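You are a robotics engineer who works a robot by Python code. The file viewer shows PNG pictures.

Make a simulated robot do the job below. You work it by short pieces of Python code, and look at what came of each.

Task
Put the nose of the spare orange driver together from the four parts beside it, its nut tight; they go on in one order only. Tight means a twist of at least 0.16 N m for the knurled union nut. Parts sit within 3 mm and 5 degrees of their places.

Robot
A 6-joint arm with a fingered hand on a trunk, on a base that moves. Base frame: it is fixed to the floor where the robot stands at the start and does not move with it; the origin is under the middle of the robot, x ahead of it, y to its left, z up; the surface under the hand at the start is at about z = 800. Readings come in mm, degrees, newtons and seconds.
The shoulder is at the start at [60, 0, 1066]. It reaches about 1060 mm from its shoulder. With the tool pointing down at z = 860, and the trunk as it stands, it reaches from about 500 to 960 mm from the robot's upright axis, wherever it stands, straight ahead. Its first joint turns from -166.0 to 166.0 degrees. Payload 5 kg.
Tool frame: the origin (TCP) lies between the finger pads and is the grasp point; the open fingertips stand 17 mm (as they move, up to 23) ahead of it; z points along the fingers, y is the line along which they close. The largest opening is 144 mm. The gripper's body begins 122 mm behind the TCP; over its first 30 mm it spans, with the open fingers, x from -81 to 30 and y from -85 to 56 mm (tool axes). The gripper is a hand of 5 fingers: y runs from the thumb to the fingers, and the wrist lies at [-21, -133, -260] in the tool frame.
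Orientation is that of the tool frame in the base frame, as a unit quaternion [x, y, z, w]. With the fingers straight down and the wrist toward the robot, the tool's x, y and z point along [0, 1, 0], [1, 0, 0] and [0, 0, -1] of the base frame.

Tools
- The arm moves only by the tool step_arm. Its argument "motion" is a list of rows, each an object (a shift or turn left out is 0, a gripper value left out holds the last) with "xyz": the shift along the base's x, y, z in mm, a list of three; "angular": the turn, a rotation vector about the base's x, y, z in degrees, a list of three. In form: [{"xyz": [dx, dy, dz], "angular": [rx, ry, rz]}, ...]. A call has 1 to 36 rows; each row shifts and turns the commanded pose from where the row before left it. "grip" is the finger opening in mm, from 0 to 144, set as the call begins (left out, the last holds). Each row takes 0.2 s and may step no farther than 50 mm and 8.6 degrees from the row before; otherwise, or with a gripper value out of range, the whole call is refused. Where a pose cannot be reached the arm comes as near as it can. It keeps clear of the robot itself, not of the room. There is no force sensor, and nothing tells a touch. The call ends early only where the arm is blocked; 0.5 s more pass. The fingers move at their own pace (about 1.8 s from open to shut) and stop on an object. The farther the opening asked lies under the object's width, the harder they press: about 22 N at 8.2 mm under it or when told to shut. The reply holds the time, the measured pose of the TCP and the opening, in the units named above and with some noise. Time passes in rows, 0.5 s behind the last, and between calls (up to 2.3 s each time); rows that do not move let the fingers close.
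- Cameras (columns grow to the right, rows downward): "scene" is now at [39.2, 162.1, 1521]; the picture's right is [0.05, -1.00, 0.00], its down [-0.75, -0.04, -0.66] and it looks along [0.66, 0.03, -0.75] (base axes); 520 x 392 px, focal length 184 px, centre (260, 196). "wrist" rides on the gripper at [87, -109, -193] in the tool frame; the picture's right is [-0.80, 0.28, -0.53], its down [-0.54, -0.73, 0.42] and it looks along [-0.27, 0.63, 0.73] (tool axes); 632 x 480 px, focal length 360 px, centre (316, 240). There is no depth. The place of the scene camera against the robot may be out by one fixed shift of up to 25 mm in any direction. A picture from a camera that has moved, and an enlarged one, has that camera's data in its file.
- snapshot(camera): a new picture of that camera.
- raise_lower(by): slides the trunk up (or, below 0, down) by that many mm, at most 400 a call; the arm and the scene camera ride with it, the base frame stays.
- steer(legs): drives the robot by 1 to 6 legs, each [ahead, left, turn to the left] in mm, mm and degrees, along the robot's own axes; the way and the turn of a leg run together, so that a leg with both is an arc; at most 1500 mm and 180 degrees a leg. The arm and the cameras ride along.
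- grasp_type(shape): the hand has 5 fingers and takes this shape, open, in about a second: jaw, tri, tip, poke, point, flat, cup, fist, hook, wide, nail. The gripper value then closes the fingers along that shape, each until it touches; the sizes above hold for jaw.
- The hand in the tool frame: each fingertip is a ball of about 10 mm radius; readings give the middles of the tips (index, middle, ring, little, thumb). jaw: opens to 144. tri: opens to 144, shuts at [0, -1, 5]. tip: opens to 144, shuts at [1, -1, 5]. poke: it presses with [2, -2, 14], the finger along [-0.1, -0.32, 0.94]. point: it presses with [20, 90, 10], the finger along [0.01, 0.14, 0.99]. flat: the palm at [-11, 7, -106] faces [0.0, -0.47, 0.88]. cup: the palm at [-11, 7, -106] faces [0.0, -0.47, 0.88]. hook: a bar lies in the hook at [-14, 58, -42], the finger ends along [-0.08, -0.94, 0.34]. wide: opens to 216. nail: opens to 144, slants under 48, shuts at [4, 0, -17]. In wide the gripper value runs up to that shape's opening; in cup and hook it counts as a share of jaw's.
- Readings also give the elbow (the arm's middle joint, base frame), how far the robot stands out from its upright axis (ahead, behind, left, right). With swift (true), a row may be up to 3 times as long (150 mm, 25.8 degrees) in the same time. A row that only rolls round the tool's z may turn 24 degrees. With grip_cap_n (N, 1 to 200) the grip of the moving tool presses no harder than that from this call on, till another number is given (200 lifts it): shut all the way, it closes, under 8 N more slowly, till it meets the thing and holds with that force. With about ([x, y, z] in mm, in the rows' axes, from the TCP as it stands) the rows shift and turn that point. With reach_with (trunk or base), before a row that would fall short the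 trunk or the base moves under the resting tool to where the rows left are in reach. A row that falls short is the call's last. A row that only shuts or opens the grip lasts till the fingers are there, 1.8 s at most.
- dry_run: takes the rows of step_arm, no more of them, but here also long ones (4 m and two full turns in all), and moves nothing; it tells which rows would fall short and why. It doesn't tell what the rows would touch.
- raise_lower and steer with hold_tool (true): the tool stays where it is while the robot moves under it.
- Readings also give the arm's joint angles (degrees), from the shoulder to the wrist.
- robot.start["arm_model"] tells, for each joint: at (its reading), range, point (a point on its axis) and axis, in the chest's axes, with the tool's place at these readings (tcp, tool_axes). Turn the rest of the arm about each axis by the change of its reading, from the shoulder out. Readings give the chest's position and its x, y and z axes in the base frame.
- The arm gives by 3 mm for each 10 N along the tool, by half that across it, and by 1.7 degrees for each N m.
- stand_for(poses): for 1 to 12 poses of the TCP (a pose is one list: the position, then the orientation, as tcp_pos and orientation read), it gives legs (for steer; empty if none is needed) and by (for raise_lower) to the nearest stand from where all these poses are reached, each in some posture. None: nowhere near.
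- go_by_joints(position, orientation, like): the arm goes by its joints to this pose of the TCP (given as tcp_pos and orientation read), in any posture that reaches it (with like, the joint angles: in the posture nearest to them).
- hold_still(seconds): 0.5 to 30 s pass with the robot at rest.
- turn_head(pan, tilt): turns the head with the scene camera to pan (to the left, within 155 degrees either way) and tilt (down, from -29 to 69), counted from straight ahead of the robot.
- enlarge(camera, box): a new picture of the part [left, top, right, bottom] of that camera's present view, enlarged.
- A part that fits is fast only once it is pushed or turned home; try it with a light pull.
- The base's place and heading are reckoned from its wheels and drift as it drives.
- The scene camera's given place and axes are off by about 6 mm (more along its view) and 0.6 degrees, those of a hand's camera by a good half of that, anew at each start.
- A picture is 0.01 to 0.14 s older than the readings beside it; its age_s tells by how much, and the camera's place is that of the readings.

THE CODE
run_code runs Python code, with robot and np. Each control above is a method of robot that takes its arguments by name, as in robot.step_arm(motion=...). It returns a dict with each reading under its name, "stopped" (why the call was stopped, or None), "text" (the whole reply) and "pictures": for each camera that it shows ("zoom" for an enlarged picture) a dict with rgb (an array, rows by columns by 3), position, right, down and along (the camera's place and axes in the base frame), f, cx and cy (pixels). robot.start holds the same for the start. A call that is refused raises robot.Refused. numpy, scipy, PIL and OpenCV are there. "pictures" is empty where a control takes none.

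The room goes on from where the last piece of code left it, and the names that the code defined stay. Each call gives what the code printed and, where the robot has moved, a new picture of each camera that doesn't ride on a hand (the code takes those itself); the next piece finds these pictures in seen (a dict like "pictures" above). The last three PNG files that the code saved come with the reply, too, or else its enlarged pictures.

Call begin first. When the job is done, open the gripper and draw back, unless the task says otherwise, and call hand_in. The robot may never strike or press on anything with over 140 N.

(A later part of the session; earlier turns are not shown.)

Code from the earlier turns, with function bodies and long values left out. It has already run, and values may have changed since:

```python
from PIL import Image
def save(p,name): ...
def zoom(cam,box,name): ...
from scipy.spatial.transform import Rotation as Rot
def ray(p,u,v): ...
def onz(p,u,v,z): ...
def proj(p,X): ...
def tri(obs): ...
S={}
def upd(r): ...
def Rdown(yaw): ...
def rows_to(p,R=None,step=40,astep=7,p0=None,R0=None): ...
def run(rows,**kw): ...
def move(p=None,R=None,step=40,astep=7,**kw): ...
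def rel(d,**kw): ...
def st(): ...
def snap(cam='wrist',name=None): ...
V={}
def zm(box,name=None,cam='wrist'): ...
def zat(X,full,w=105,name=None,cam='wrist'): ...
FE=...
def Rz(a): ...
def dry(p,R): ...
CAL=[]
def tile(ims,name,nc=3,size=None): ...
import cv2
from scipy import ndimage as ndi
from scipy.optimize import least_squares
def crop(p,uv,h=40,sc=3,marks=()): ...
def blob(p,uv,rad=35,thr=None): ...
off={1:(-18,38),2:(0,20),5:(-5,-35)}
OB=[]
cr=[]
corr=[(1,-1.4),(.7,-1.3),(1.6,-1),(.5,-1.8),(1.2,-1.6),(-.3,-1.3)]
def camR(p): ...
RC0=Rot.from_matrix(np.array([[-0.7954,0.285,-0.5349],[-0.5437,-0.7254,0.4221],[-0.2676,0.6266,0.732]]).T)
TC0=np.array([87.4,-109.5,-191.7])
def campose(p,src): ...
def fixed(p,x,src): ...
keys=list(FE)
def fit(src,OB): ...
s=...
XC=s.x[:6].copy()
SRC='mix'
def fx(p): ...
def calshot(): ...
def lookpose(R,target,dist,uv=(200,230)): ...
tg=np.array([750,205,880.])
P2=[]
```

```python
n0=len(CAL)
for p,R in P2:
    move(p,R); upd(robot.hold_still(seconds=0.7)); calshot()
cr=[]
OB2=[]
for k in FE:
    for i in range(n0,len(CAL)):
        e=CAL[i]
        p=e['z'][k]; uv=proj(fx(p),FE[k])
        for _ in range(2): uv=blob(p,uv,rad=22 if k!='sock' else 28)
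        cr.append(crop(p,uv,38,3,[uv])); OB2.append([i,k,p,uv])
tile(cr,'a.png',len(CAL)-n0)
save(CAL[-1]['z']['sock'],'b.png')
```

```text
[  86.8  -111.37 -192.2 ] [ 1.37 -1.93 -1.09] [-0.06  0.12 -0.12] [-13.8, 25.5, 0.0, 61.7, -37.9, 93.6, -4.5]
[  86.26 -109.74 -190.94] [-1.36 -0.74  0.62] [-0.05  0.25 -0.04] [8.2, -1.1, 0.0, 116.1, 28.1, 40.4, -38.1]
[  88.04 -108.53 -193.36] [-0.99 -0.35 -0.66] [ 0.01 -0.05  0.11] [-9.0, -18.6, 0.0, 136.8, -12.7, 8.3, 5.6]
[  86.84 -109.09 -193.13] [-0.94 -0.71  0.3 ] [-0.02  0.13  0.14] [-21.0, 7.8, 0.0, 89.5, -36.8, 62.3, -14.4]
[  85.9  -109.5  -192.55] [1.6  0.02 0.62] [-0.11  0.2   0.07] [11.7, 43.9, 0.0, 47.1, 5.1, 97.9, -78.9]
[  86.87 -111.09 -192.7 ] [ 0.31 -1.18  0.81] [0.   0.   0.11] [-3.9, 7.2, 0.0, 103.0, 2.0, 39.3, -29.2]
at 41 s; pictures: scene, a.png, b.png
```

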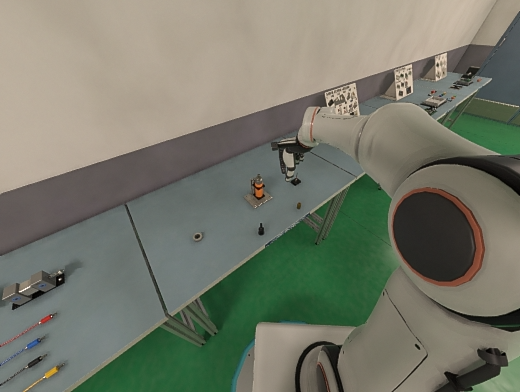

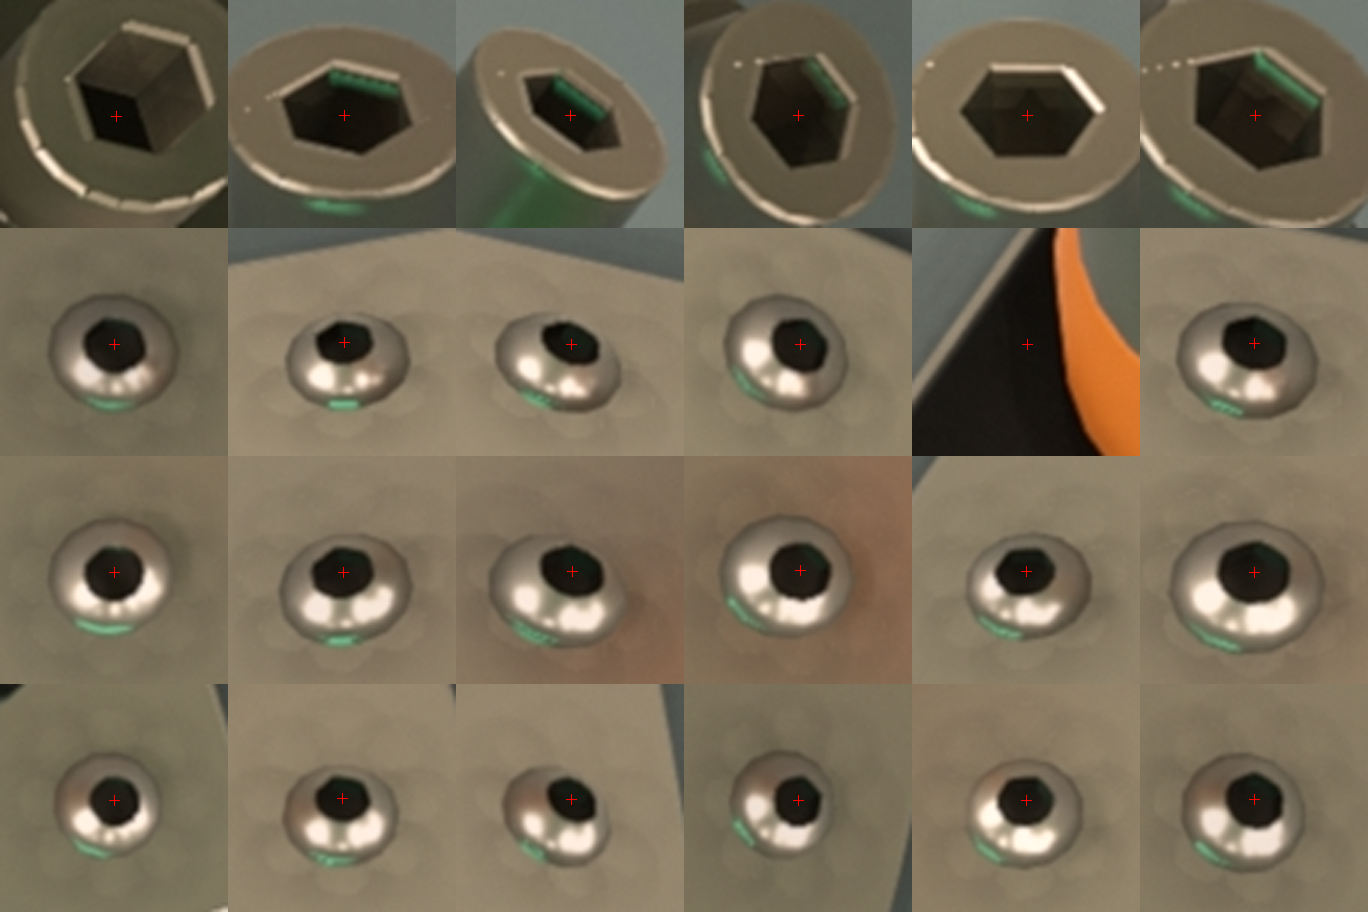

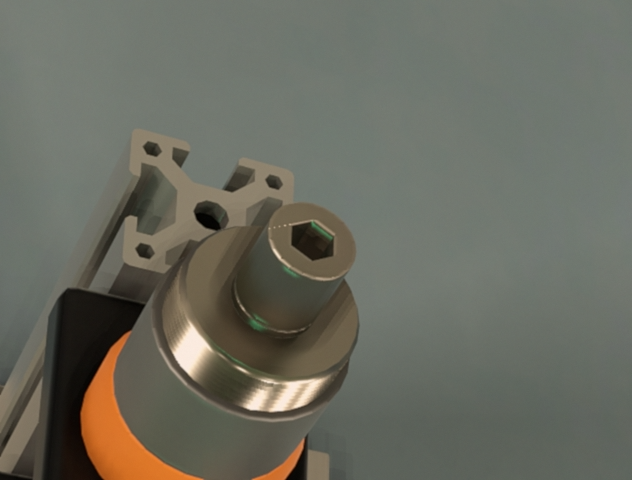

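```python
corr2=[(8.6,-9),(1.2,-2.2),(.7,-1.4),(1.6,-1.6),(1.2,-1.4),(1.6,-1.8)]
for o in OB2:
    if o[1]=='sock': o[3]=o[3]+np.array(corr2[o[0]-n0])
OBA=OB+[o for o in OB2 if (o[0]-n0,o[1])!=(4,'sA')]
_cp=campose
def campose(p,src):
    if src=='avg':
        o1,R1=_cp(p,'cam');o2,R2=_cp(p,'mix');o3,R3=_cp(p,'cmd')
        return (o1+o2+o3)/3, Rot.concatenate([R1,R1,R3]).mean()
    return _cp(p,src)
def adj(q,e):
    q=dict(q); R=Rot.from_rotvec(e[3:6],degrees=True)
    q['position']=q['position']+e[:3]
    for k in('right','down','along'): q[k]=R.apply(q[k])
    return q
def ba(src,OBA,useF=False):
    N=len(CAL)
    base=[campose(p,src) for i,k,p,uv in OBA]
    def res(x):
        r=[];Rx=Rot.from_rotvec(x[3:6],degrees=True)
        E=x[20:].reshape(N,6)
        for (i,k,p,uv),(o,R) in zip(OBA,base):
            o2=o+R.apply(x[:3])+E[i,:3]; R2=Rot.from_rotvec(E[i,3:],degrees=True)*R*Rx
            q=R2.inv().apply(x[6+3*keys.index(k):9+3*keys.index(k)]-o2)
            n=q[:2]/q[2]; n=n*(1+x[18]+x[19]*(n@n))
            r+=list((n*p['f']+[p['cx'],p['cy']]-uv)*2160/p['f']/0.4)
        return np.r_[r,x[:3]/4,x[3:6]/.35,x[18]/(.02 if useF else 1e-6),x[19]/(.05 if useF else 1e-6),(E/[.6,.6,.6,.08,.08,.08]).ravel()]
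    s=least_squares(res,np.r_[np.zeros(6),np.concatenate([FE[k] for k in keys]),0,0,np.zeros(6*N)],x_scale='jac')
    sd=np.sqrt(np.diag(np.linalg.inv(s.jac.T@s.jac)))
    print(src,'cost',2*s.cost,'pix rms',0.4*np.sqrt(np.mean(s.fun[:2*len(OBA)]**2)),s.x[:6],sd[:6],s.x[18:20].round(4).tolist(),sd[18:20].round(4).tolist()); print(s.x[6:18].reshape(-1,3).tolist().__repr__()[:0],s.x[6:18]); print('pose err rms',np.sqrt((s.x[20:].reshape(N,6)**2).mean(0)))
    return s
BA={src:ba(src,OBA) for src in('cam','mix','cmd','avg')}
sF=ba('avg',OBA,True)
```

```text
cam cost 51.03534740182497 pix rms 0.11887617710637986 [ 3.73  0.82  6.39  0.09  0.24 -0.12] [0.83 0.63 1.76 0.07 0.06 0.08] [0.0, 0.0] [0.0, 0.0]
 [755.05 205.62 967.36 761.42 274.84 810.22 702.61 223.63 810.1  765.66 151.28 810.06]
pose err rms [0.61 0.28 0.52 0.05 0.06 0.04]
mix cost 36.44849620960762 pix rms 0.13235099555431298 [ 4.23  1.46  5.97  0.11  0.21 -0.1 ] [0.83 0.63 1.76 0.07 0.06 0.08] [-0.0, 0.0] [0.0, 0.0]
 [754.57 205.38 967.68 760.96 274.69 810.59 702.2  223.48 810.47 765.17 151.19 810.5 ]
pose err rms [0.28 0.39 0.43 0.04 0.04 0.04]
cmd cost 53.306008659623195 pix rms 0.15654728649043695 [ 4.89  0.39  6.05  0.23  0.17 -0.1 ] [0.83 0.63 1.75 0.07 0.06 0.08] [0.0, 0.0] [0.0, 0.0]
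 [755.7  207.13 968.66 762.41 276.41 811.7  703.77 225.17 811.47 766.85 153.04 811.5 ]
pose err rms [0.38 0.42 0.5  0.05 0.06 0.05]
avg cost 27.35701809769944 pix rms 0.09826463564973104 [ 4.28  0.89  6.16  0.14  0.21 -0.11] [0.83 0.63 1.76 0.07 0.06 0.08] [0.0, 0.0] [0.0, 0.0]
 [755.1  206.04 967.9  761.6  275.31 810.84 702.86 224.09 810.68 765.89 151.84 810.69]
pose err rms [0.27 0.27 0.36 0.04 0.05 0.03]
avg cost 26.08222275615149 pix rms 0.09544134220821694 [ 4.42  0.93  5.78  0.15  0.12 -0.11] [0.84 0.64 1.9  0.07 0.1  0.08] [0.0047, 0.003] [0.0048, 0.0028]
 [755.12 206.02 967.45 761.6  275.02 810.8  703.07 223.99 810.66 765.88 152.03 810.67]
pose err rms [0.26 0.26 0.36 0.04 0.05 0.03]
at 41 s; pictures: none, as the robot has not moved
```

```python
s=BA['avg']; XC=s.x[:6].copy(); SRC='avg'
for k in keys: FE[k]=s.x[6+3*keys.index(k):9+3*keys.index(k)].copy()
EE=s.x[20:].reshape(-1,6)
D=FE['sock'].copy()
def rect(p,C,half=10,ppm=20,grid=1):
    n=int(2*half*ppm); g=(np.arange(n)+.5)/ppm-half
    X,Y=np.meshgrid(g,-g)   # picture right = +x, up = +y
    P=np.stack([X+C[0],Y+C[1],np.full_like(X,C[2])],-1)
    uv=proj(p,P).astype(np.float32)-0.5
    im=cv2.remap(p['rgb'],uv[...,0],uv[...,1],cv2.INTER_CUBIC)
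    return im
def gam(im,g=0.6): return (255*(im/255.)**g).astype(np.uint8)
ims=[]
for i in (1,4,5,6,9,11):
    q=adj(fx(CAL[i]['z']['sock']),EE[i]); im=gam(rect(q,D,10,20),.7).copy()
    cv2.drawMarker(im,(200,200),(255,0,0),cv2.MARKER_CROSS,20,1); ims.append(im)
tile(ims,'a.png',3)
```

```text
at 41 s; pictures: a.png
```

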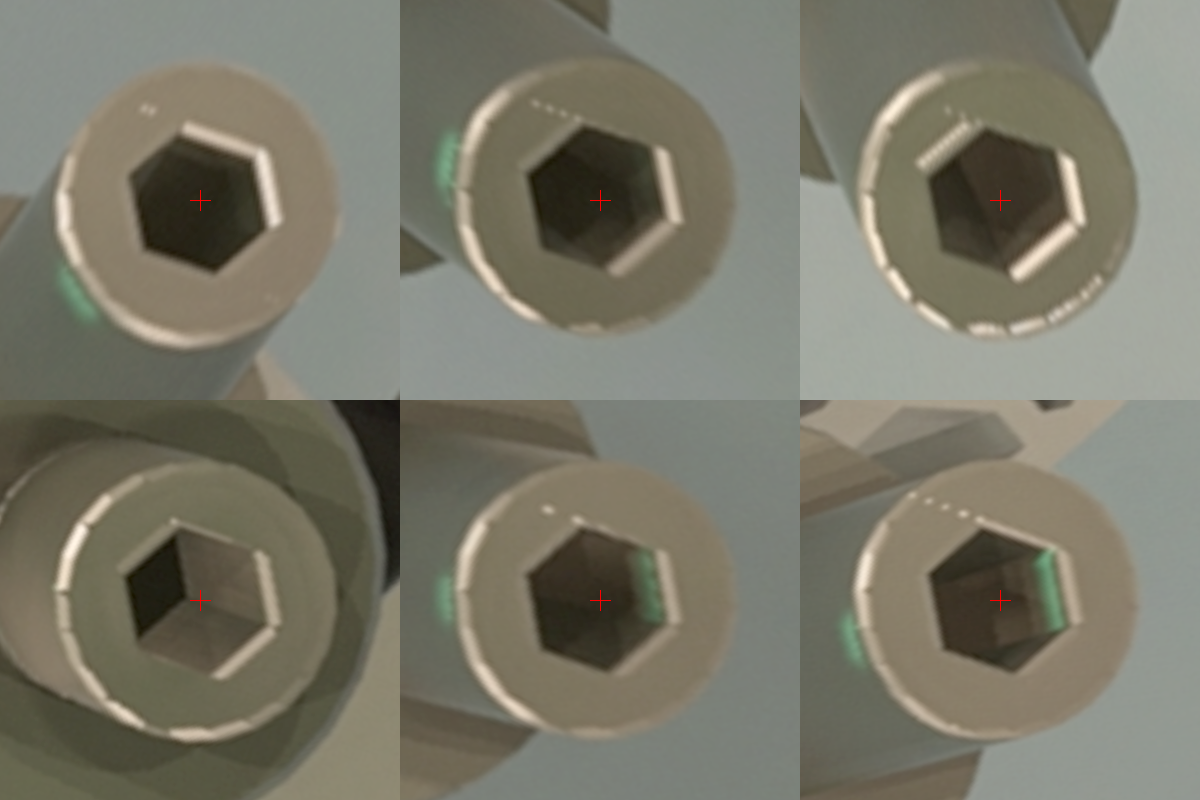

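```python
for k in ('z5','z6','z4'):
    V[k].update(cp=CAL[0]['full']['cp'],cR=CAL[0]['full']['cR'])
q5=adj(fx(V['z5']),EE[0]);q6=adj(fx(V['z6']),EE[0])
f4=adj(fx(CAL[4]['full']),EE[4]);f5=adj(fx(CAL[5]['full']),EE[5]);f1=adj(fx(CAL[1]['full']),EE[1]);f2=adj(fx(CAL[2]['full']),EE[2]);f3=adj(fx(CAL[3]['full']),EE[3])
k=4/3
print('bit tip',tri([(q5,433,129),(f4,253*k,130*k),(f5,(683-474)*k,87*k)]))
print('yellow top',tri([(q6,331,199),(f1,135*k,308*k),(f5,(718-474)*k,170*k)]))
print('sleeve top',tri([(f1,13*k,163*k),(f4,188*k,312*k),(f3,(1074-948)*k,271*k)]))
print('nut',onz(f1,17*k,36*k,812))
```

```text
bit tip (array([898.22,  -2.13, 873.05]), [1.6555202194753325, 1.7794646780915915, 0.14928605611104687])
yellow top (array([702.32,   1.09, 825.98]), [1.4140436209741731, 0.5771952220928352, 0.879933102186752])
sleeve top (array([541.52, 187.95, 868.61]), [0.6885858992761457, 1.8278618001274198, 1.236952525046541])
nut [503.45 468.96 812.  ]
at 41 s; pictures: none, as the robot has not moved
```

```python
B=np.array([898.2,-2.1,873.])
PB=[]
for y,o in [(35,(-70,-45,915)),(0,(-70,-45,915)),(-45,(-70,-45,915))]:
    p=np.array([B[0],B[1],0])+Rz(y).apply(o); PB.append((p,Rdown(y))); print(p,dry(p,Rdown(y))[:200])
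```

```text
[866.67 -79.11 915.  ] every row is in reach
fingertips at the last pose, as now bent (base frame): [[885.0, -66.0, 910.0], [869.0, -93.0, 982.0], [878.0, -115.0, 994.0], [887.0, -129.0, 1003.0], [845.0, -95.0, 911.0]]
[828.2 -47.1 915. ] every row is in reach
fingertips at the last pose, as now bent (base frame): [[852.0, -47.0, 910.0], [823.0, -60.0, 982.0], [818.0, -83.0, 994.0], [817.0, -100.0, 1003.0], [802.0, -48.0, 911.0]]
[816.88  15.58 915.  ] every row is in reach
fingertips at the last pose, as now bent (base frame): [[834.0, -2.0, 910.0], [804.0, 9.0, 982.0], [784.0, -4.0, 994.0], [772.0, -15.0, 1003.0], [798.0, 33.0, 911.0]]
at 41 s; pictures: scene
```

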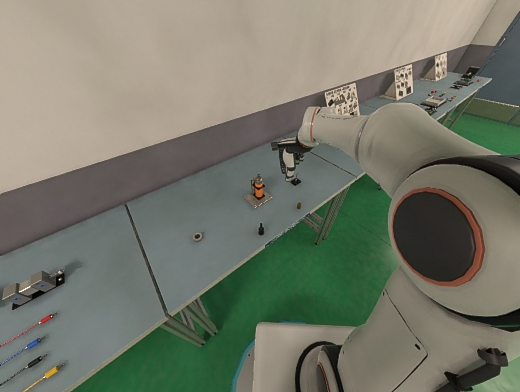

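```python
BV=[]
move([PB[0][0][0],PB[0][0][1],1040],PB[0][1])
for p,R in PB:
    move(p,R); upd(robot.hold_still(seconds=0.7)); w=snap(); wf=fx(w)
    BV.append(dict(full=w,all=zat([B[0],B[1],835],wf,130),low=zat([B[0],B[1],822],wf,70),tip=zat([B[0],B[1],862],wf,70))); st()
tile([b['all']['rgb'] for b in BV],'a.png',3)
tile([gam(b['low']['rgb'],.7) for b in BV],'b.png',3)
```

```text
cmd [866.67 -79.11 915.  ] meas [864.7 -82.2 914. ] dp [-1.97 -3.09 -1.  ] dR [ 0.    0.26 -0.18] open 29.0 q [13.9, 57.2, 0.0, 45.0, 15.0, 65.8, -80.1] chestz 1065.2 t 46.0
cmd [828.2 -47.1 915. ] meas [828.  -47.4 915.3] dp [-0.2 -0.3  0.3] dR [-0.08 -0.24  0.08] open 29.0 q [6.3, 38.2, 0.0, 77.7, 0.2, 31.5, -20.4] chestz 1065.3 t 48.3
cmd [816.88  15.58 915.  ] meas [816.9  15.2 916.3] dp [ 0.02 -0.38  1.3 ] dR [-0.15  0.06 -0.08] open 29.0 q [-8.3, 41.0, 0.0, 72.8, -55.1, 57.7, 60.0] chestz 1066.0 t 50.9
at 51 s; pictures: scene, a.png, b.png
```

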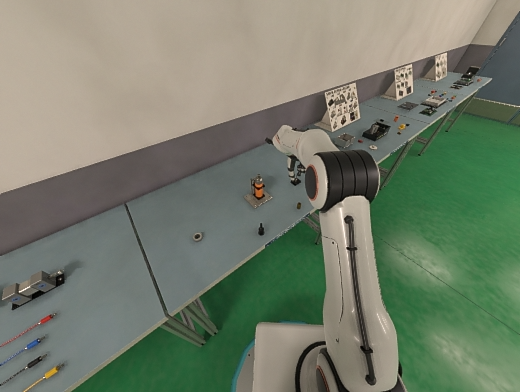

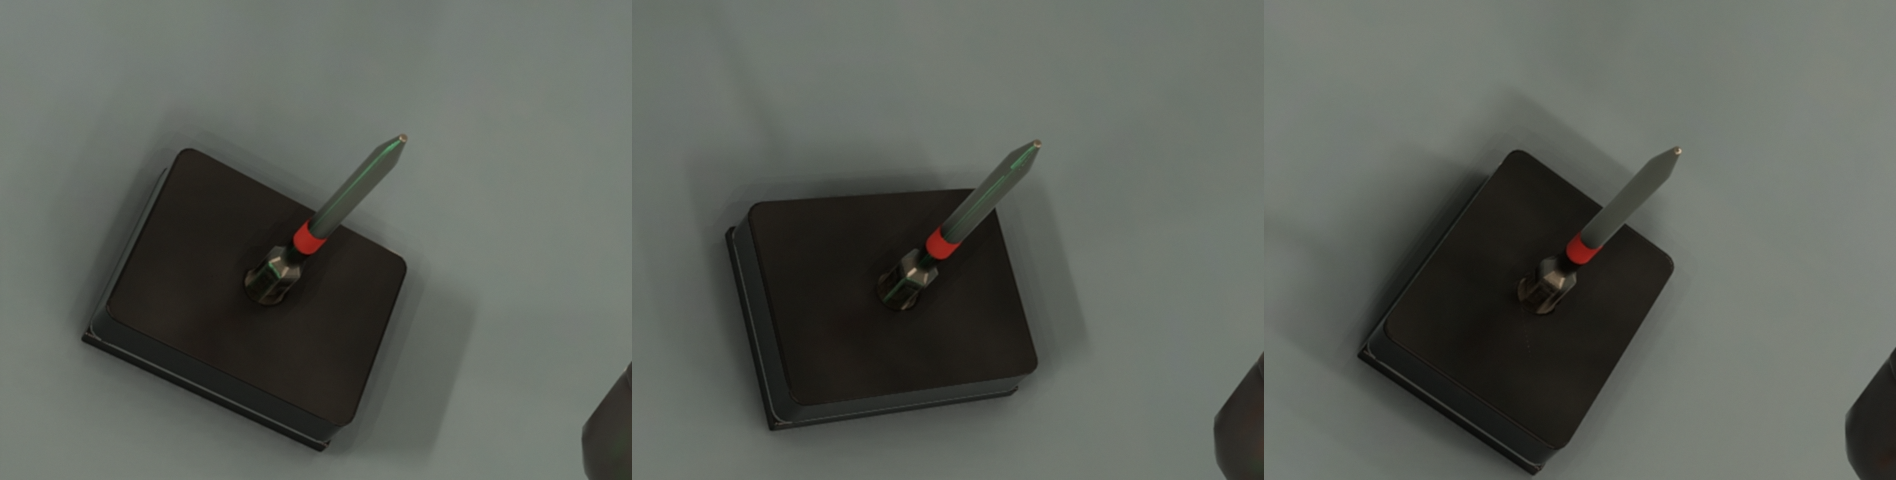

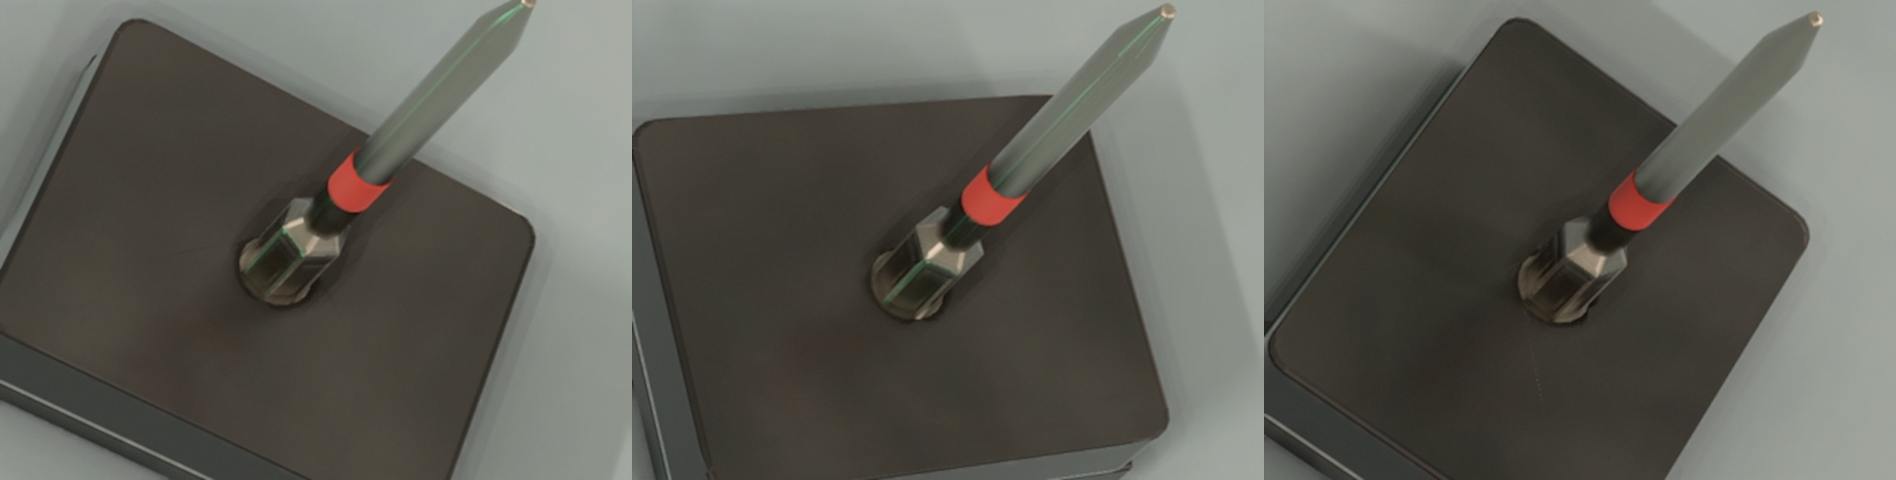

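```python
qa=[fx(b['all']) for b in BV]; ql=[fx(b['low']) for b in BV]
Bt,e=tri([(qa[0],403,138.5),(qa[1],1037-632,144.5),(qa[2],1678-1264,151)]); print('tip',Bt,e)
def redc(p):
    a=p['rgb'].astype(float); m=(a[...,0]>1.8*a[...,1])&(a[...,0]>90); lab,n=ndi.label(m); m=lab==(np.bincount(lab.ravel())[1:].argmax()+1); y,x=ndi.center_of_mass(m); return x+.5,y+.5
print('ring',tri([(q,*redc(q)) for q in ql]))
def side(p,C,z0,z1,half=12,ppm=12,grid=5,g=0.7):
    v=np.array(C[:2])-p['position'][:2]; v/=np.linalg.norm(v); rt=np.array([v[1],-v[0],0])
    a=(np.arange(int(2*half*ppm))+.5)/ppm-half; z=z1-(np.arange(int((z1-z0)*ppm))+.5)/ppm
    A,Z=np.meshgrid(a,z); P=np.stack([C[0]+A*rt[0],C[1]+A*rt[1],Z],-1)
    uv=proj(p,P).astype(np.float32)-.5
    im=gam(cv2.remap(p['rgb'],uv[...,0],uv[...,1],cv2.INTER_CUBIC),g).copy()
    for zz in np.arange(np.ceil(z0/grid)*grid,z1,grid):
        y=int((z1-zz)*ppm); cv2.line(im,(0,y),(22,y),(255,255,0),1); cv2.putText(im,'%d'%zz,(0,y-2),0,.4,(255,255,0),1)
    for y in range(0,im.shape[0],12): cv2.line(im,(int(half*ppm),y),(int(half*ppm),y+3),(0,255,255),1)
    return im
tile([side(q,Bt,805,880) for q in qa],'a.png',3)
tile([gam(rect(q,[Bt[0],Bt[1],826],8,25),.6) for q in ql],'b.png',3)
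```

```text
tip [896.27  -1.83 876.17] [0.14004142240247433, 0.13515677839647366, 0.03903979811557022]
ring (array([896.19,  -1.68, 835.21]), [0.14201488261254339, 0.07017365252852743, 0.07517770329605702])
at 51 s; pictures: a.png, b.png
```

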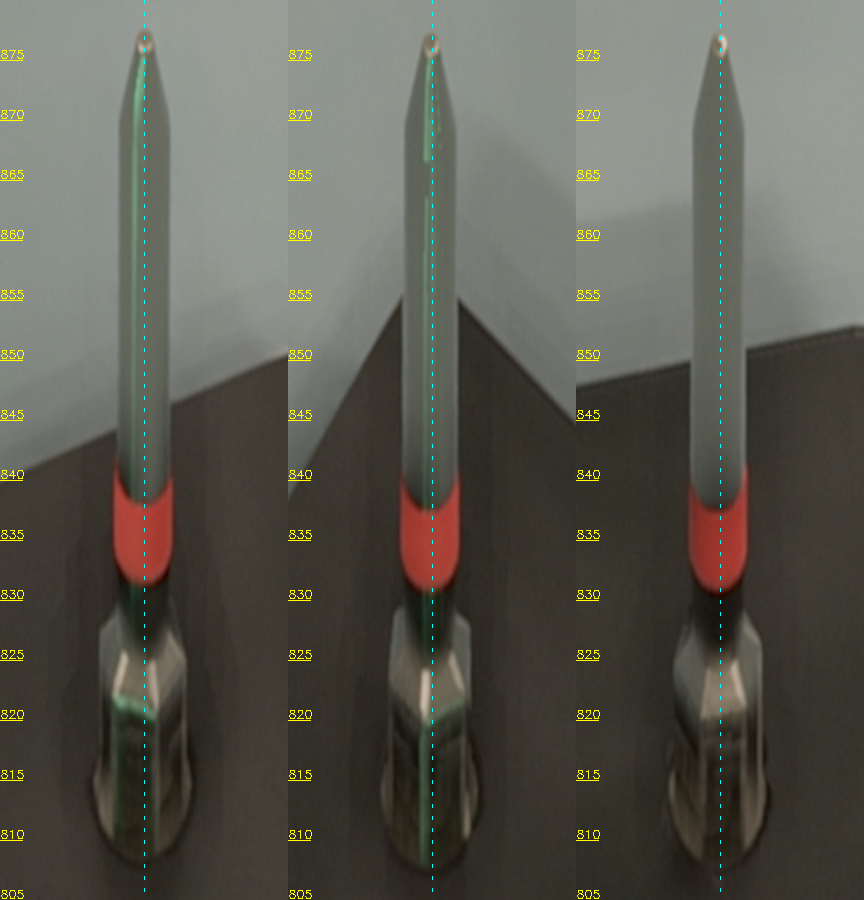

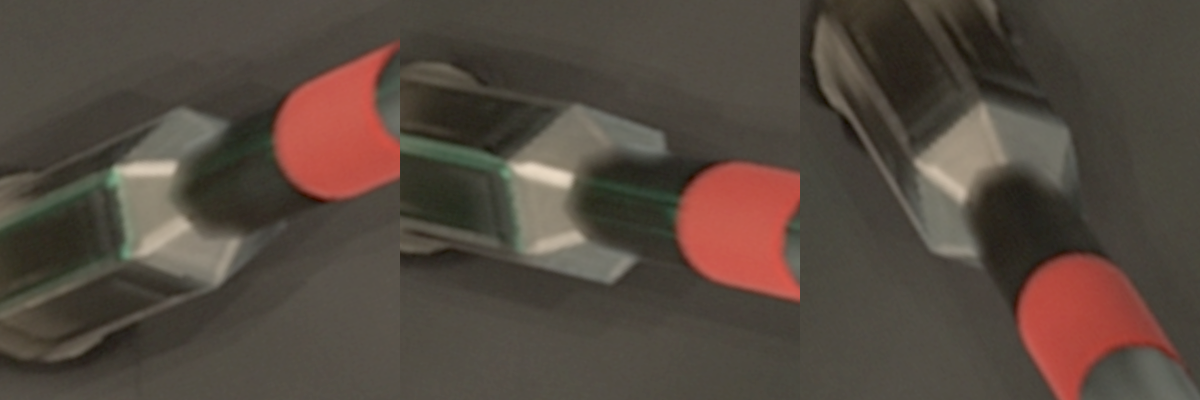

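```python
Y=np.array([702.3,1.1,828.])
YV=[]
for y,o in [(-35,(-50,-45,900)),(30,(-50,-45,900))]:
    p=np.array([Y[0],Y[1],0])+Rz(y).apply(o)
    rel([0,0,920-S['cp'][2]]); move([p[0],p[1],920],Rdown(y)); move(p); upd(robot.hold_still(seconds=0.7)); w=snap(); wf=fx(w)
    YV.append(dict(full=w,all=zat([Y[0],Y[1],815],wf,90))); st()
tile([gam(b['all']['rgb'],.7) for b in YV],'a.png',3)
```

```text
cmd [635.53  -7.08 900.  ] meas [634.3  -8.8 900.8] dp [-1.23 -1.72  0.8 ] dR [0.1  0.05 0.03] open 29.0 q [-6.2, 13.3, 0.0, 117.7, -61.0, 34.8, 74.2] chestz 1066.4 t 54.8
cmd [681.5  -62.87 900.  ] meas [681.3 -65.1 899.2] dp [-0.2  -2.23 -0.8 ] dR [0.16 0.04 0.16] open 29.0 q [16.3, 24.6, 0.0, 101.5, 36.5, 42.2, -92.1] chestz 1066.4 t 59.4
at 59 s; pictures: scene, a.png
```

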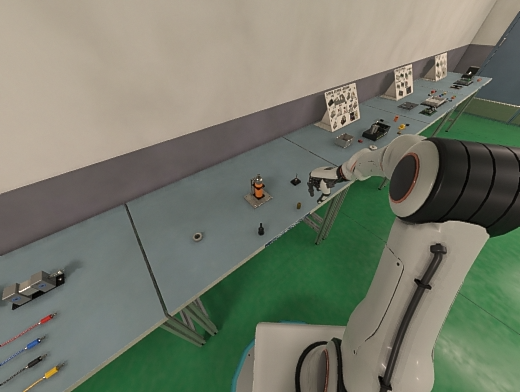

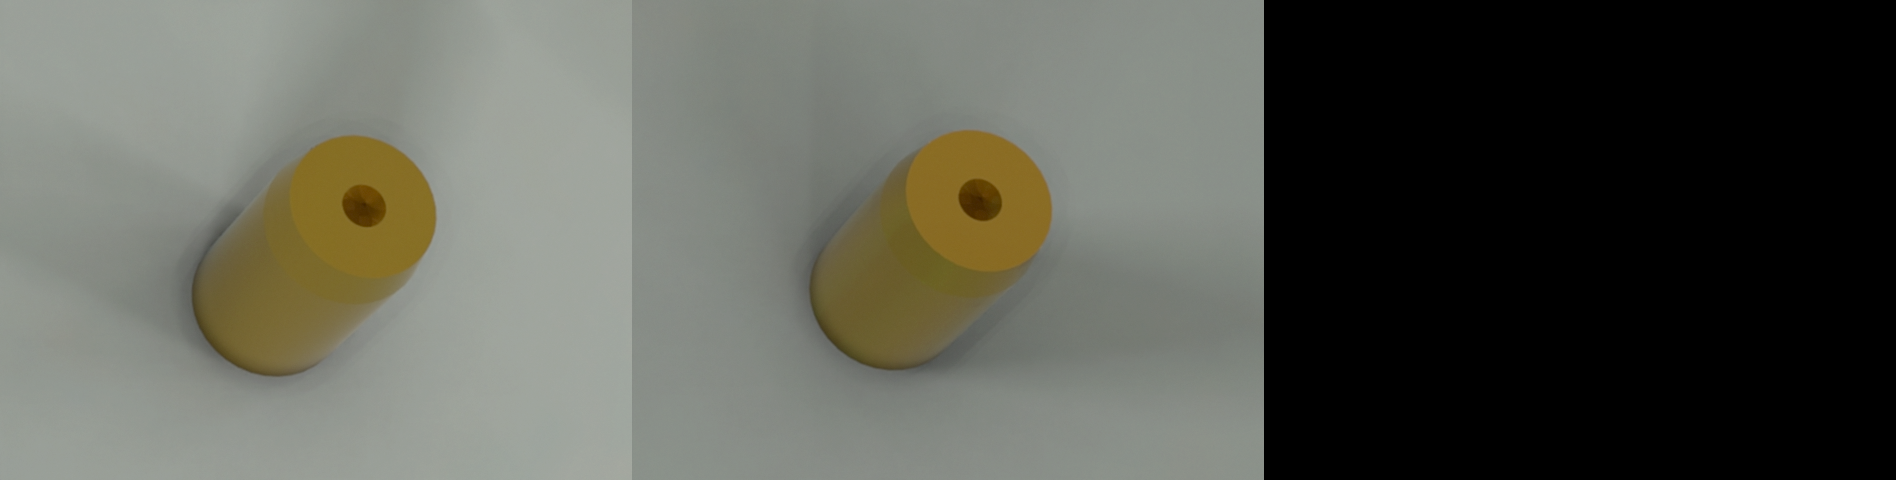

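```python
qy=[fx(b['all']) for b in YV]
Yt,e=tri([(qy[0],364,205.5),(qy[1],980-632,199.5),(q6,331.5,199)]); print(Yt,e)
def circ(C,r,n=72,R=None):
    a=np.linspace(0,2*np.pi,n+1); P=np.stack([r*np.cos(a),r*np.sin(a),0*a],1)
    if R is not None: P=R.apply(P)
    return P+np.array(C)
def draw(p,curves,g=0.7,sc=1,cols=None):
    im=gam(p['rgb'],g).copy()
    if sc!=1: im=cv2.resize(im,None,fx=sc,fy=sc,interpolation=cv2.INTER_CUBIC)
    for j,c in enumerate(curves):
        uv=(proj(p,c)*sc-.5)*16
        cv2.polylines(im,[uv.astype(np.int32)],False,(cols[j] if cols else [(255,0,0),(0,255,255),(255,0,255),(0,0,255),(255,255,0)][j%5]),1,cv2.LINE_AA,4)
    return im
tile([side(q,Yt,780,850,14,10) for q in qy]+[side(adj(fx(CAL[i]['z']['sock']),EE[i]),D,910,980,24,10) for i in (8,0)],'a.png',4)
tile([gam(rect(q,Yt,12,20),.6) for q in qy],'b.png',3)
```

```text
[700.59   1.   830.54] [0.17518244734130842, 0.5440042546255776, 0.7187436646007038]
at 59 s; pictures: a.png, b.png
```

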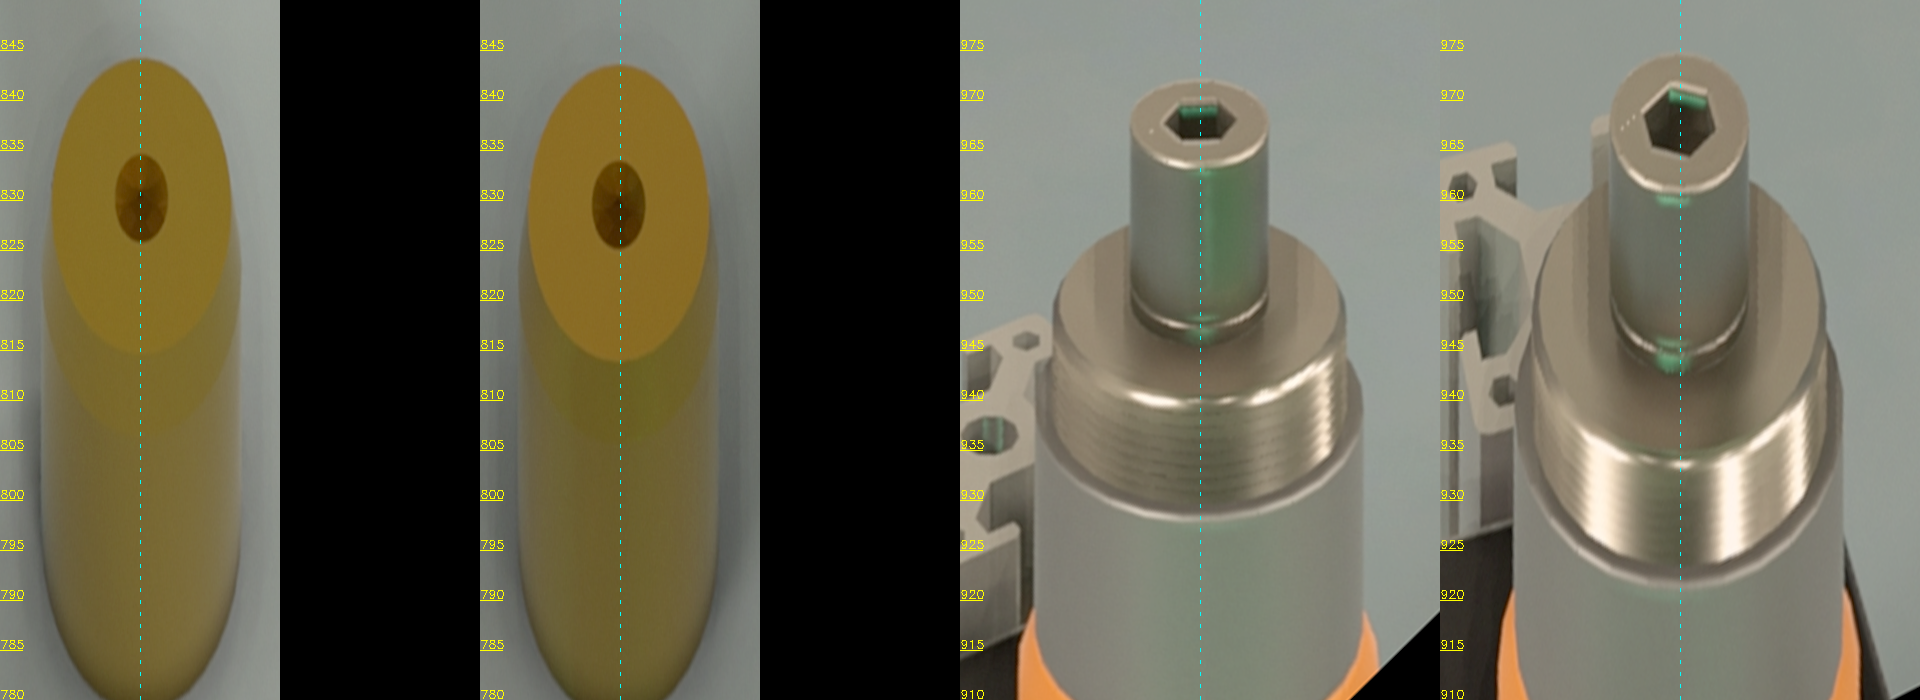

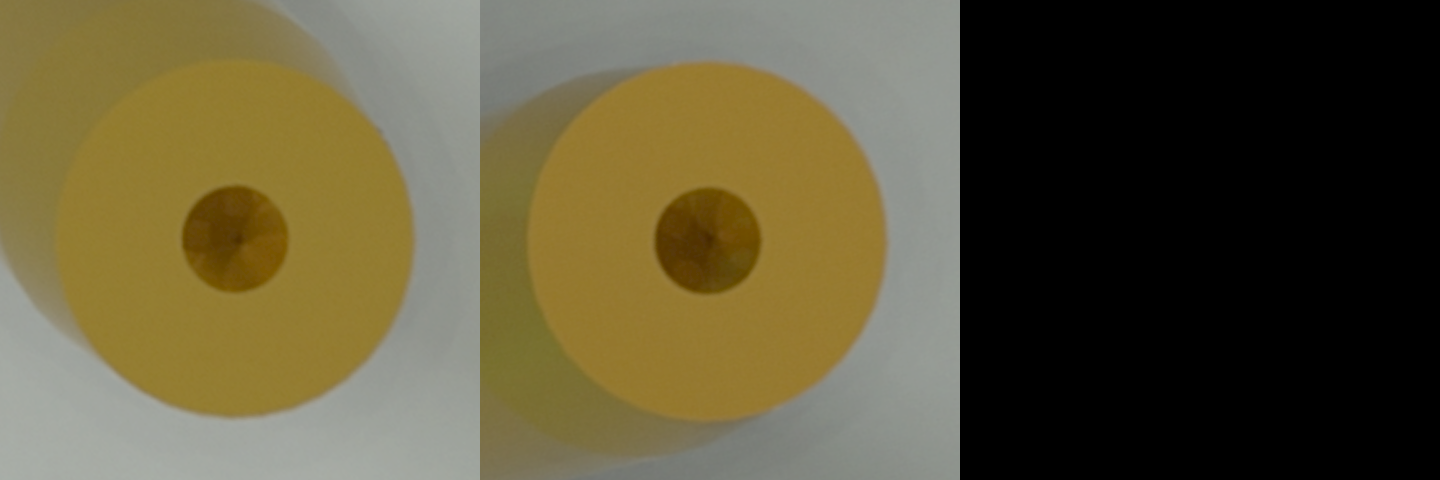

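```python
rel([0,0,30])
move([Bt[0],Bt[1],930],Rdown(0),grip=16); upd(robot.hold_still(seconds=1))
print(S['r']['text'])
def tooltip(i,p):  # world place of a fingertip by the camera-consistent tool pose
    o,R=toolpose(p); return o+R.apply(S['r']['fingertips'][i])
def toolpose(p):
    o,R=campose(p,SRC); Rt=R*RC0.inv(); return o-Rt.apply(TC0),Rt
w=snap('wrist','b.png'); wf=fx(w)
z=zat(toolpose(w)[0]+[0,0,-15],wf,140); zf=fx(z)
def sph(p,C,r):
    d=C-p['position']; d/=np.linalg.norm(d); a=np.cross(d,[0,0,1.]); a/=np.linalg.norm(a); b=np.cross(d,a)
    t=np.linspace(0,2*np.pi,73)[:,None]; return C+r*(np.cos(t)*a+np.sin(t)*b)
im=draw(zf,[sph(zf,tooltip(0,w),10),sph(zf,tooltip(4,w),10),np.array([Bt,Bt-[0,0,60]])],.5,2)
Image.fromarray(im).save('a.png')
```

```text
clock: 62.8
tcp_pos: [896.7, -2.3, 929.9]
orientation: [0.707, 0.708, 0.0, -0.002]
opening: 16.2
shape: tip
fingertips: [[0.9, 18.4, 5.6], [-12.0, -5.0, -66.9], [-35.0, -10.4, -78.6], [-51.9, -11.2, -88.1], [0.0, -19.8, 3.9]]
joint angles: [2.0, 50.1, 0.0, 55.1, -9.2, 44.0, -14.7]
elbow: [355.1, -13.0, 1263.8]
trunk travel left (down, up): [-475.0, 115.0]
robot x, y, heading: [-0.2, 4.1, 0.1]
stands out: [957.0, 319.0, 319.0, 319.0]
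chest position: [1.6, -0.2, 1066.1]
chest axes: [[1.0, 0.0, -0.0019], [0.0, 1.0, -0.0003], [0.0019, 0.0003, 1.0]]
head pan, tilt: [3.0, 45.0]
at 63 s; pictures: scene, b.png, a.png
```

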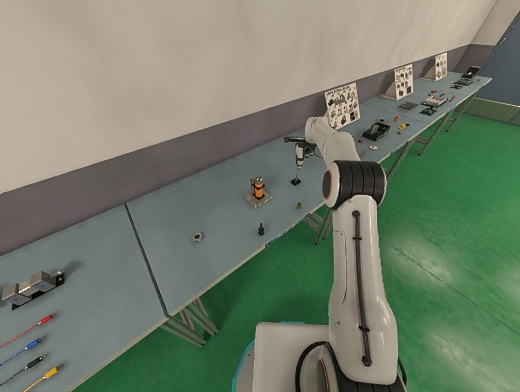

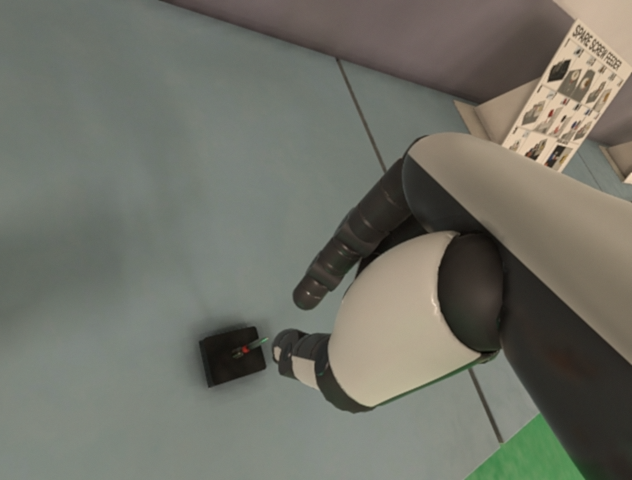

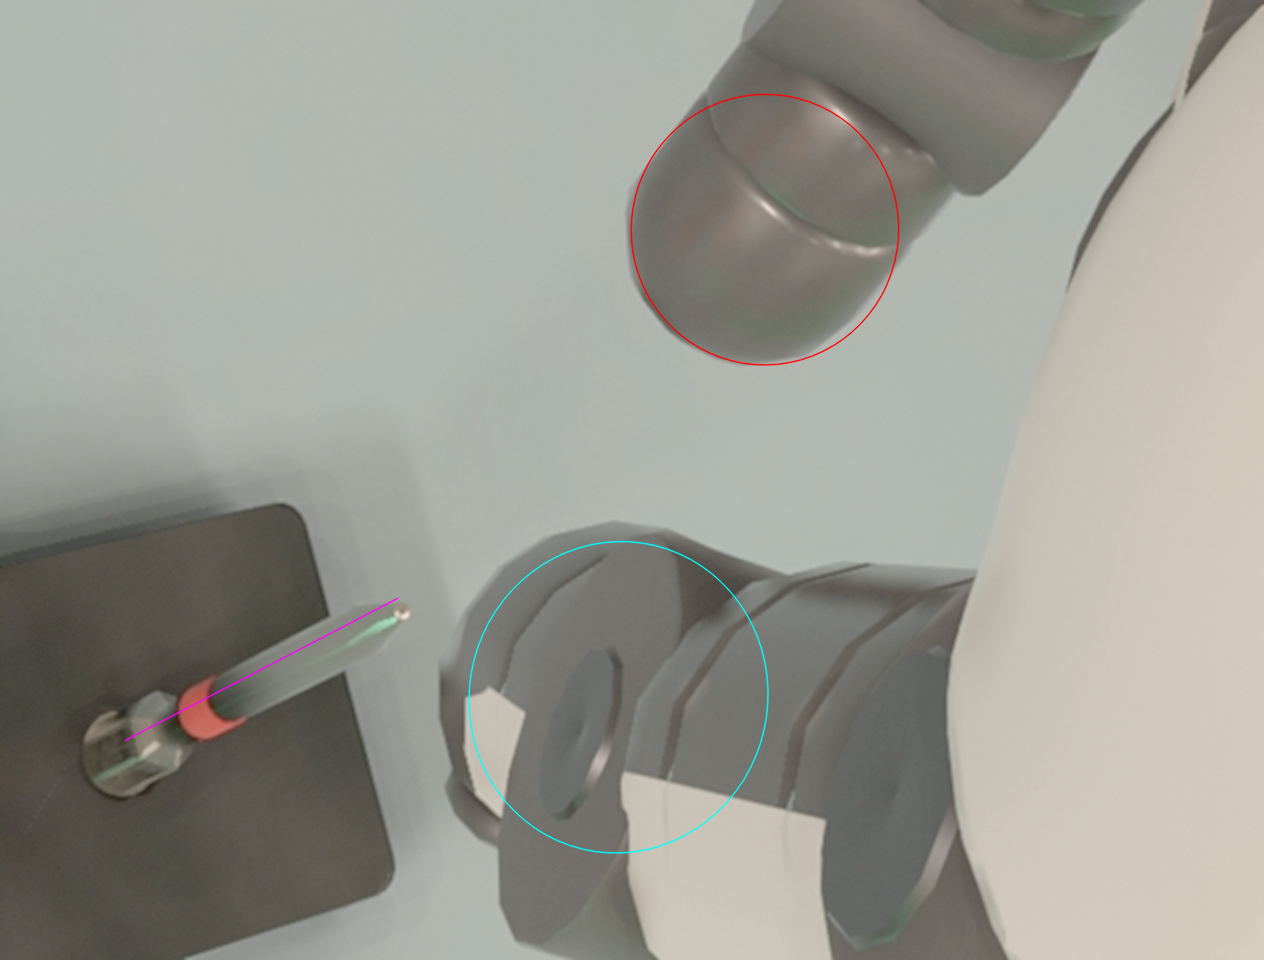

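```python
for g in (4.4,0,12):
    r=run([{}]*6,grip=g,grip_cap_n=10); print(g,r['opening'],r['fingertips'][0],r['fingertips'][4])
    if g==4.4:
        w=snap(); z=zat(toolpose(w)[0]+[0,0,-15],fx(w),140,'a.png'); sc=snap('scene'); zat(S['p']-[0,0,30],sc,70,'b.png','scene')
```

```text
4.4 3.1 [1.6, 11.9, 5.9] [0.1, -14.4, 3.7]
0 0.1 [2.1, 6.6, 5.5] [-0.1, -8.8, 3.7]
12 12.4 [0.7, 15.7, 6.8] [-0.2, -16.8, 3.6]
at 68 s; pictures: scene, a.png, b.png
```

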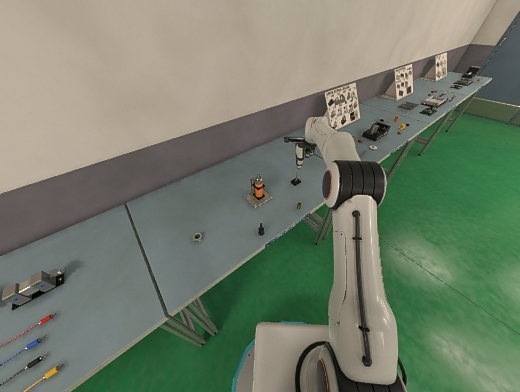

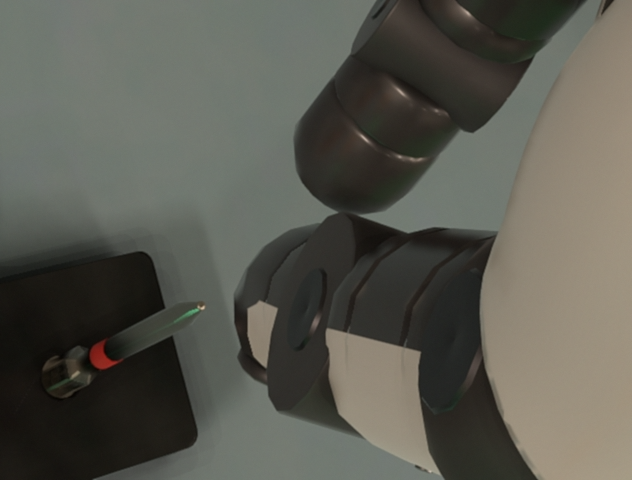

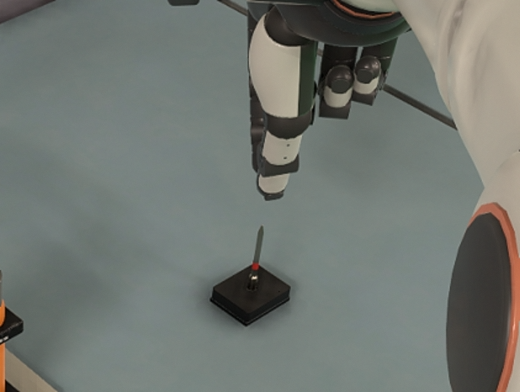

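```python
PIN=np.array([0.9,-0.3,4.9])
RB=Rot.from_rotvec([0,-4,0],degrees=True)*Rdown(0)
def camonly(p): return fixed(p,XC,'cam')
def intool(p,X,src=None):
    o,R=campose(p,src or SRC); Rt=R*RC0.inv(); return Rt.inv().apply(np.asarray(X)-(o-Rt.apply(TC0)))
run([{}]*3,grip=16)
move(np.array([Bt[0],Bt[1],895])-RB.apply(PIN),RB,step=20); upd(robot.hold_still(seconds=0.7)); st()
w=snap(); z=zat(Bt-[0,0,25],fx(w),105); 
def bitoff(z):
    for src in('cam','mix','cmd','avg'):
        q=fixed(z,XC,src); X=onz(q,*redc(q),835.2); o,R=campose(z,src); Rt=R*RC0.inv(); pin=o-Rt.apply(TC0)+Rt.apply(PIN)
        print(src,'ring',X,'pinch',pin,'ring-pinch',X-pin)
bitoff(z)
Image.fromarray(draw(fx(z),[np.array([Bt,Bt-[0,0,60]])],.6,2)).save('a.png')
```

```text
cmd [896.23  -2.73 899.91] meas [896.9  -3.3 901.1] dp [ 0.67 -0.57  1.19] dR [-0.16  0.11  0.08] open 15.9 q [2.1, 48.4, 0.0, 63.7, -4.9, 31.2, -12.4] chestz 1066.1 t 70.7
cam ring [896.41  -2.21 835.2 ] pinch [898.07  -2.2  896.52] ring-pinch [ -1.66  -0.01 -61.32]
mix ring [895.13  -2.3  835.2 ] pinch [896.94  -2.4  896.19] ring-pinch [ -1.81   0.1  -60.99]
cmd ring [893.95  -1.32 835.2 ] pinch [896.27  -1.83 895.  ] ring-pinch [ -2.32   0.5  -59.8 ]
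avg ring [895.16  -1.95 835.2 ] pinch [897.09  -2.14 895.9 ] ring-pinch [ -1.93   0.2  -60.7 ]
at 71 s; pictures: scene, a.png
```

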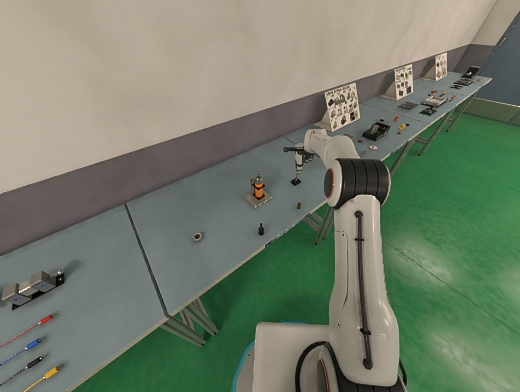

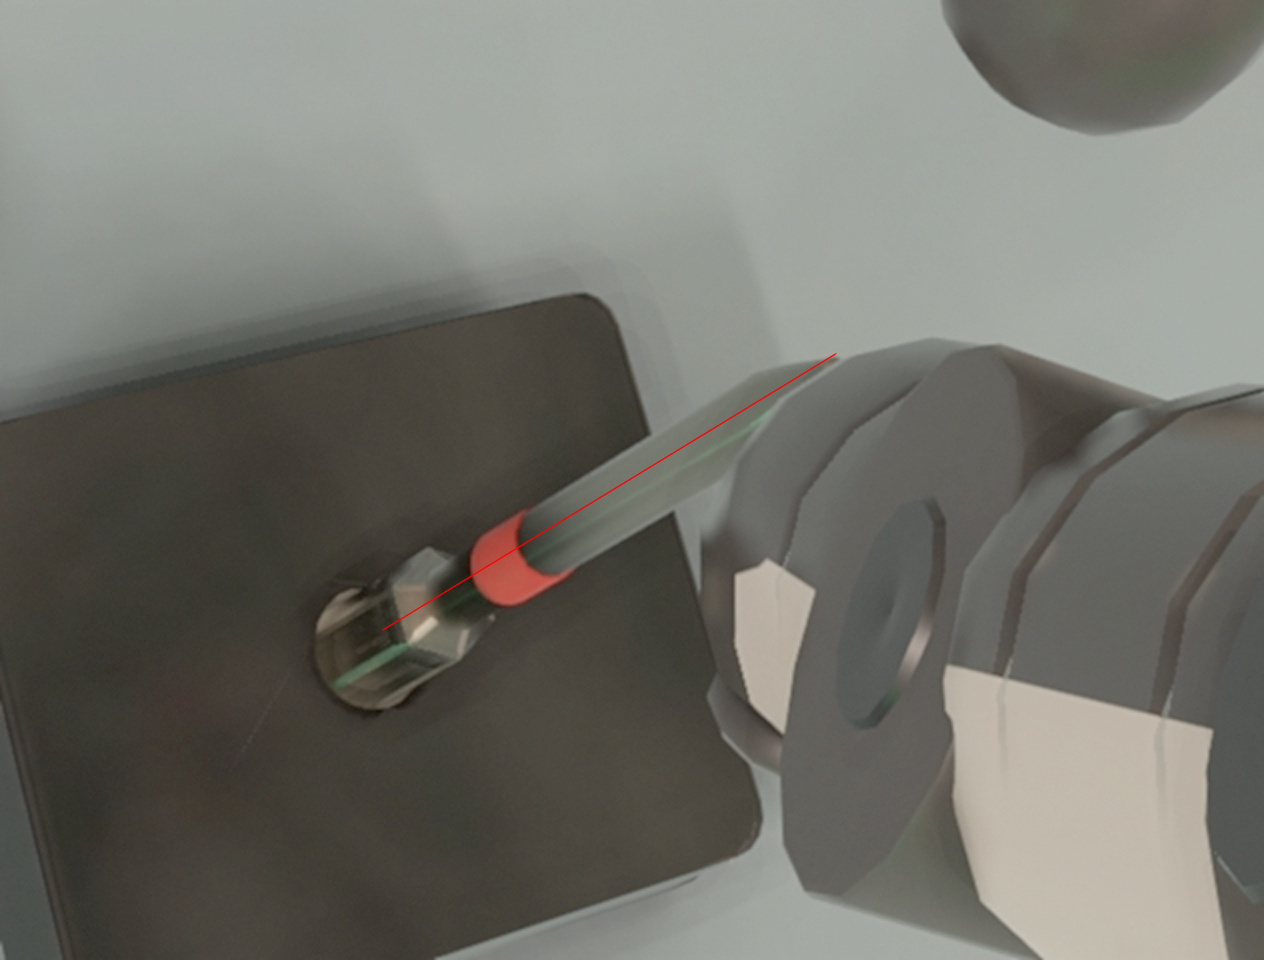

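```python
rel([-1.7,0.1,0]); rel([0,0,-38.5],step=8); upd(robot.hold_still(seconds=0.7)); st()
w=snap(); z=zat(Bt-[0,0,40],fx(w),105); bitoff(z)
Image.fromarray(draw(fx(z),[np.array([Bt,Bt-[0,0,60]])],.6,2)).save('a.png')
sc=snap('scene'); zat(S['p']-[0,0,20],sc,60,'b.png','scene')
```

```text
cmd [894.53  -2.63 861.41] meas [895.2  -2.4 862.3] dp [0.67 0.23 0.89] dR [-0.08  0.03  0.08] open 15.9 q [2.1, 50.5, 0.0, 65.8, -3.0, 26.4, -11.8] chestz 1066.1 t 73.4
cam ring [895.39  -1.51 835.2 ] pinch [894.34  -2.29 857.74] ring-pinch [  1.05   0.78 -22.54]
mix ring [896.09  -0.59 835.2 ] pinch [895.24  -1.5  857.39] ring-pinch [  0.85   0.91 -22.19]
cmd ring [894.94  -0.46 835.2 ] pinch [894.57  -1.73 856.5 ] ring-pinch [  0.37   1.27 -21.3 ]
avg ring [895.47  -0.85 835.2 ] pinch [894.72  -1.84 857.21] ring-pinch [  0.76   0.98 -22.01]
at 73 s; pictures: scene, a.png, b.png
```

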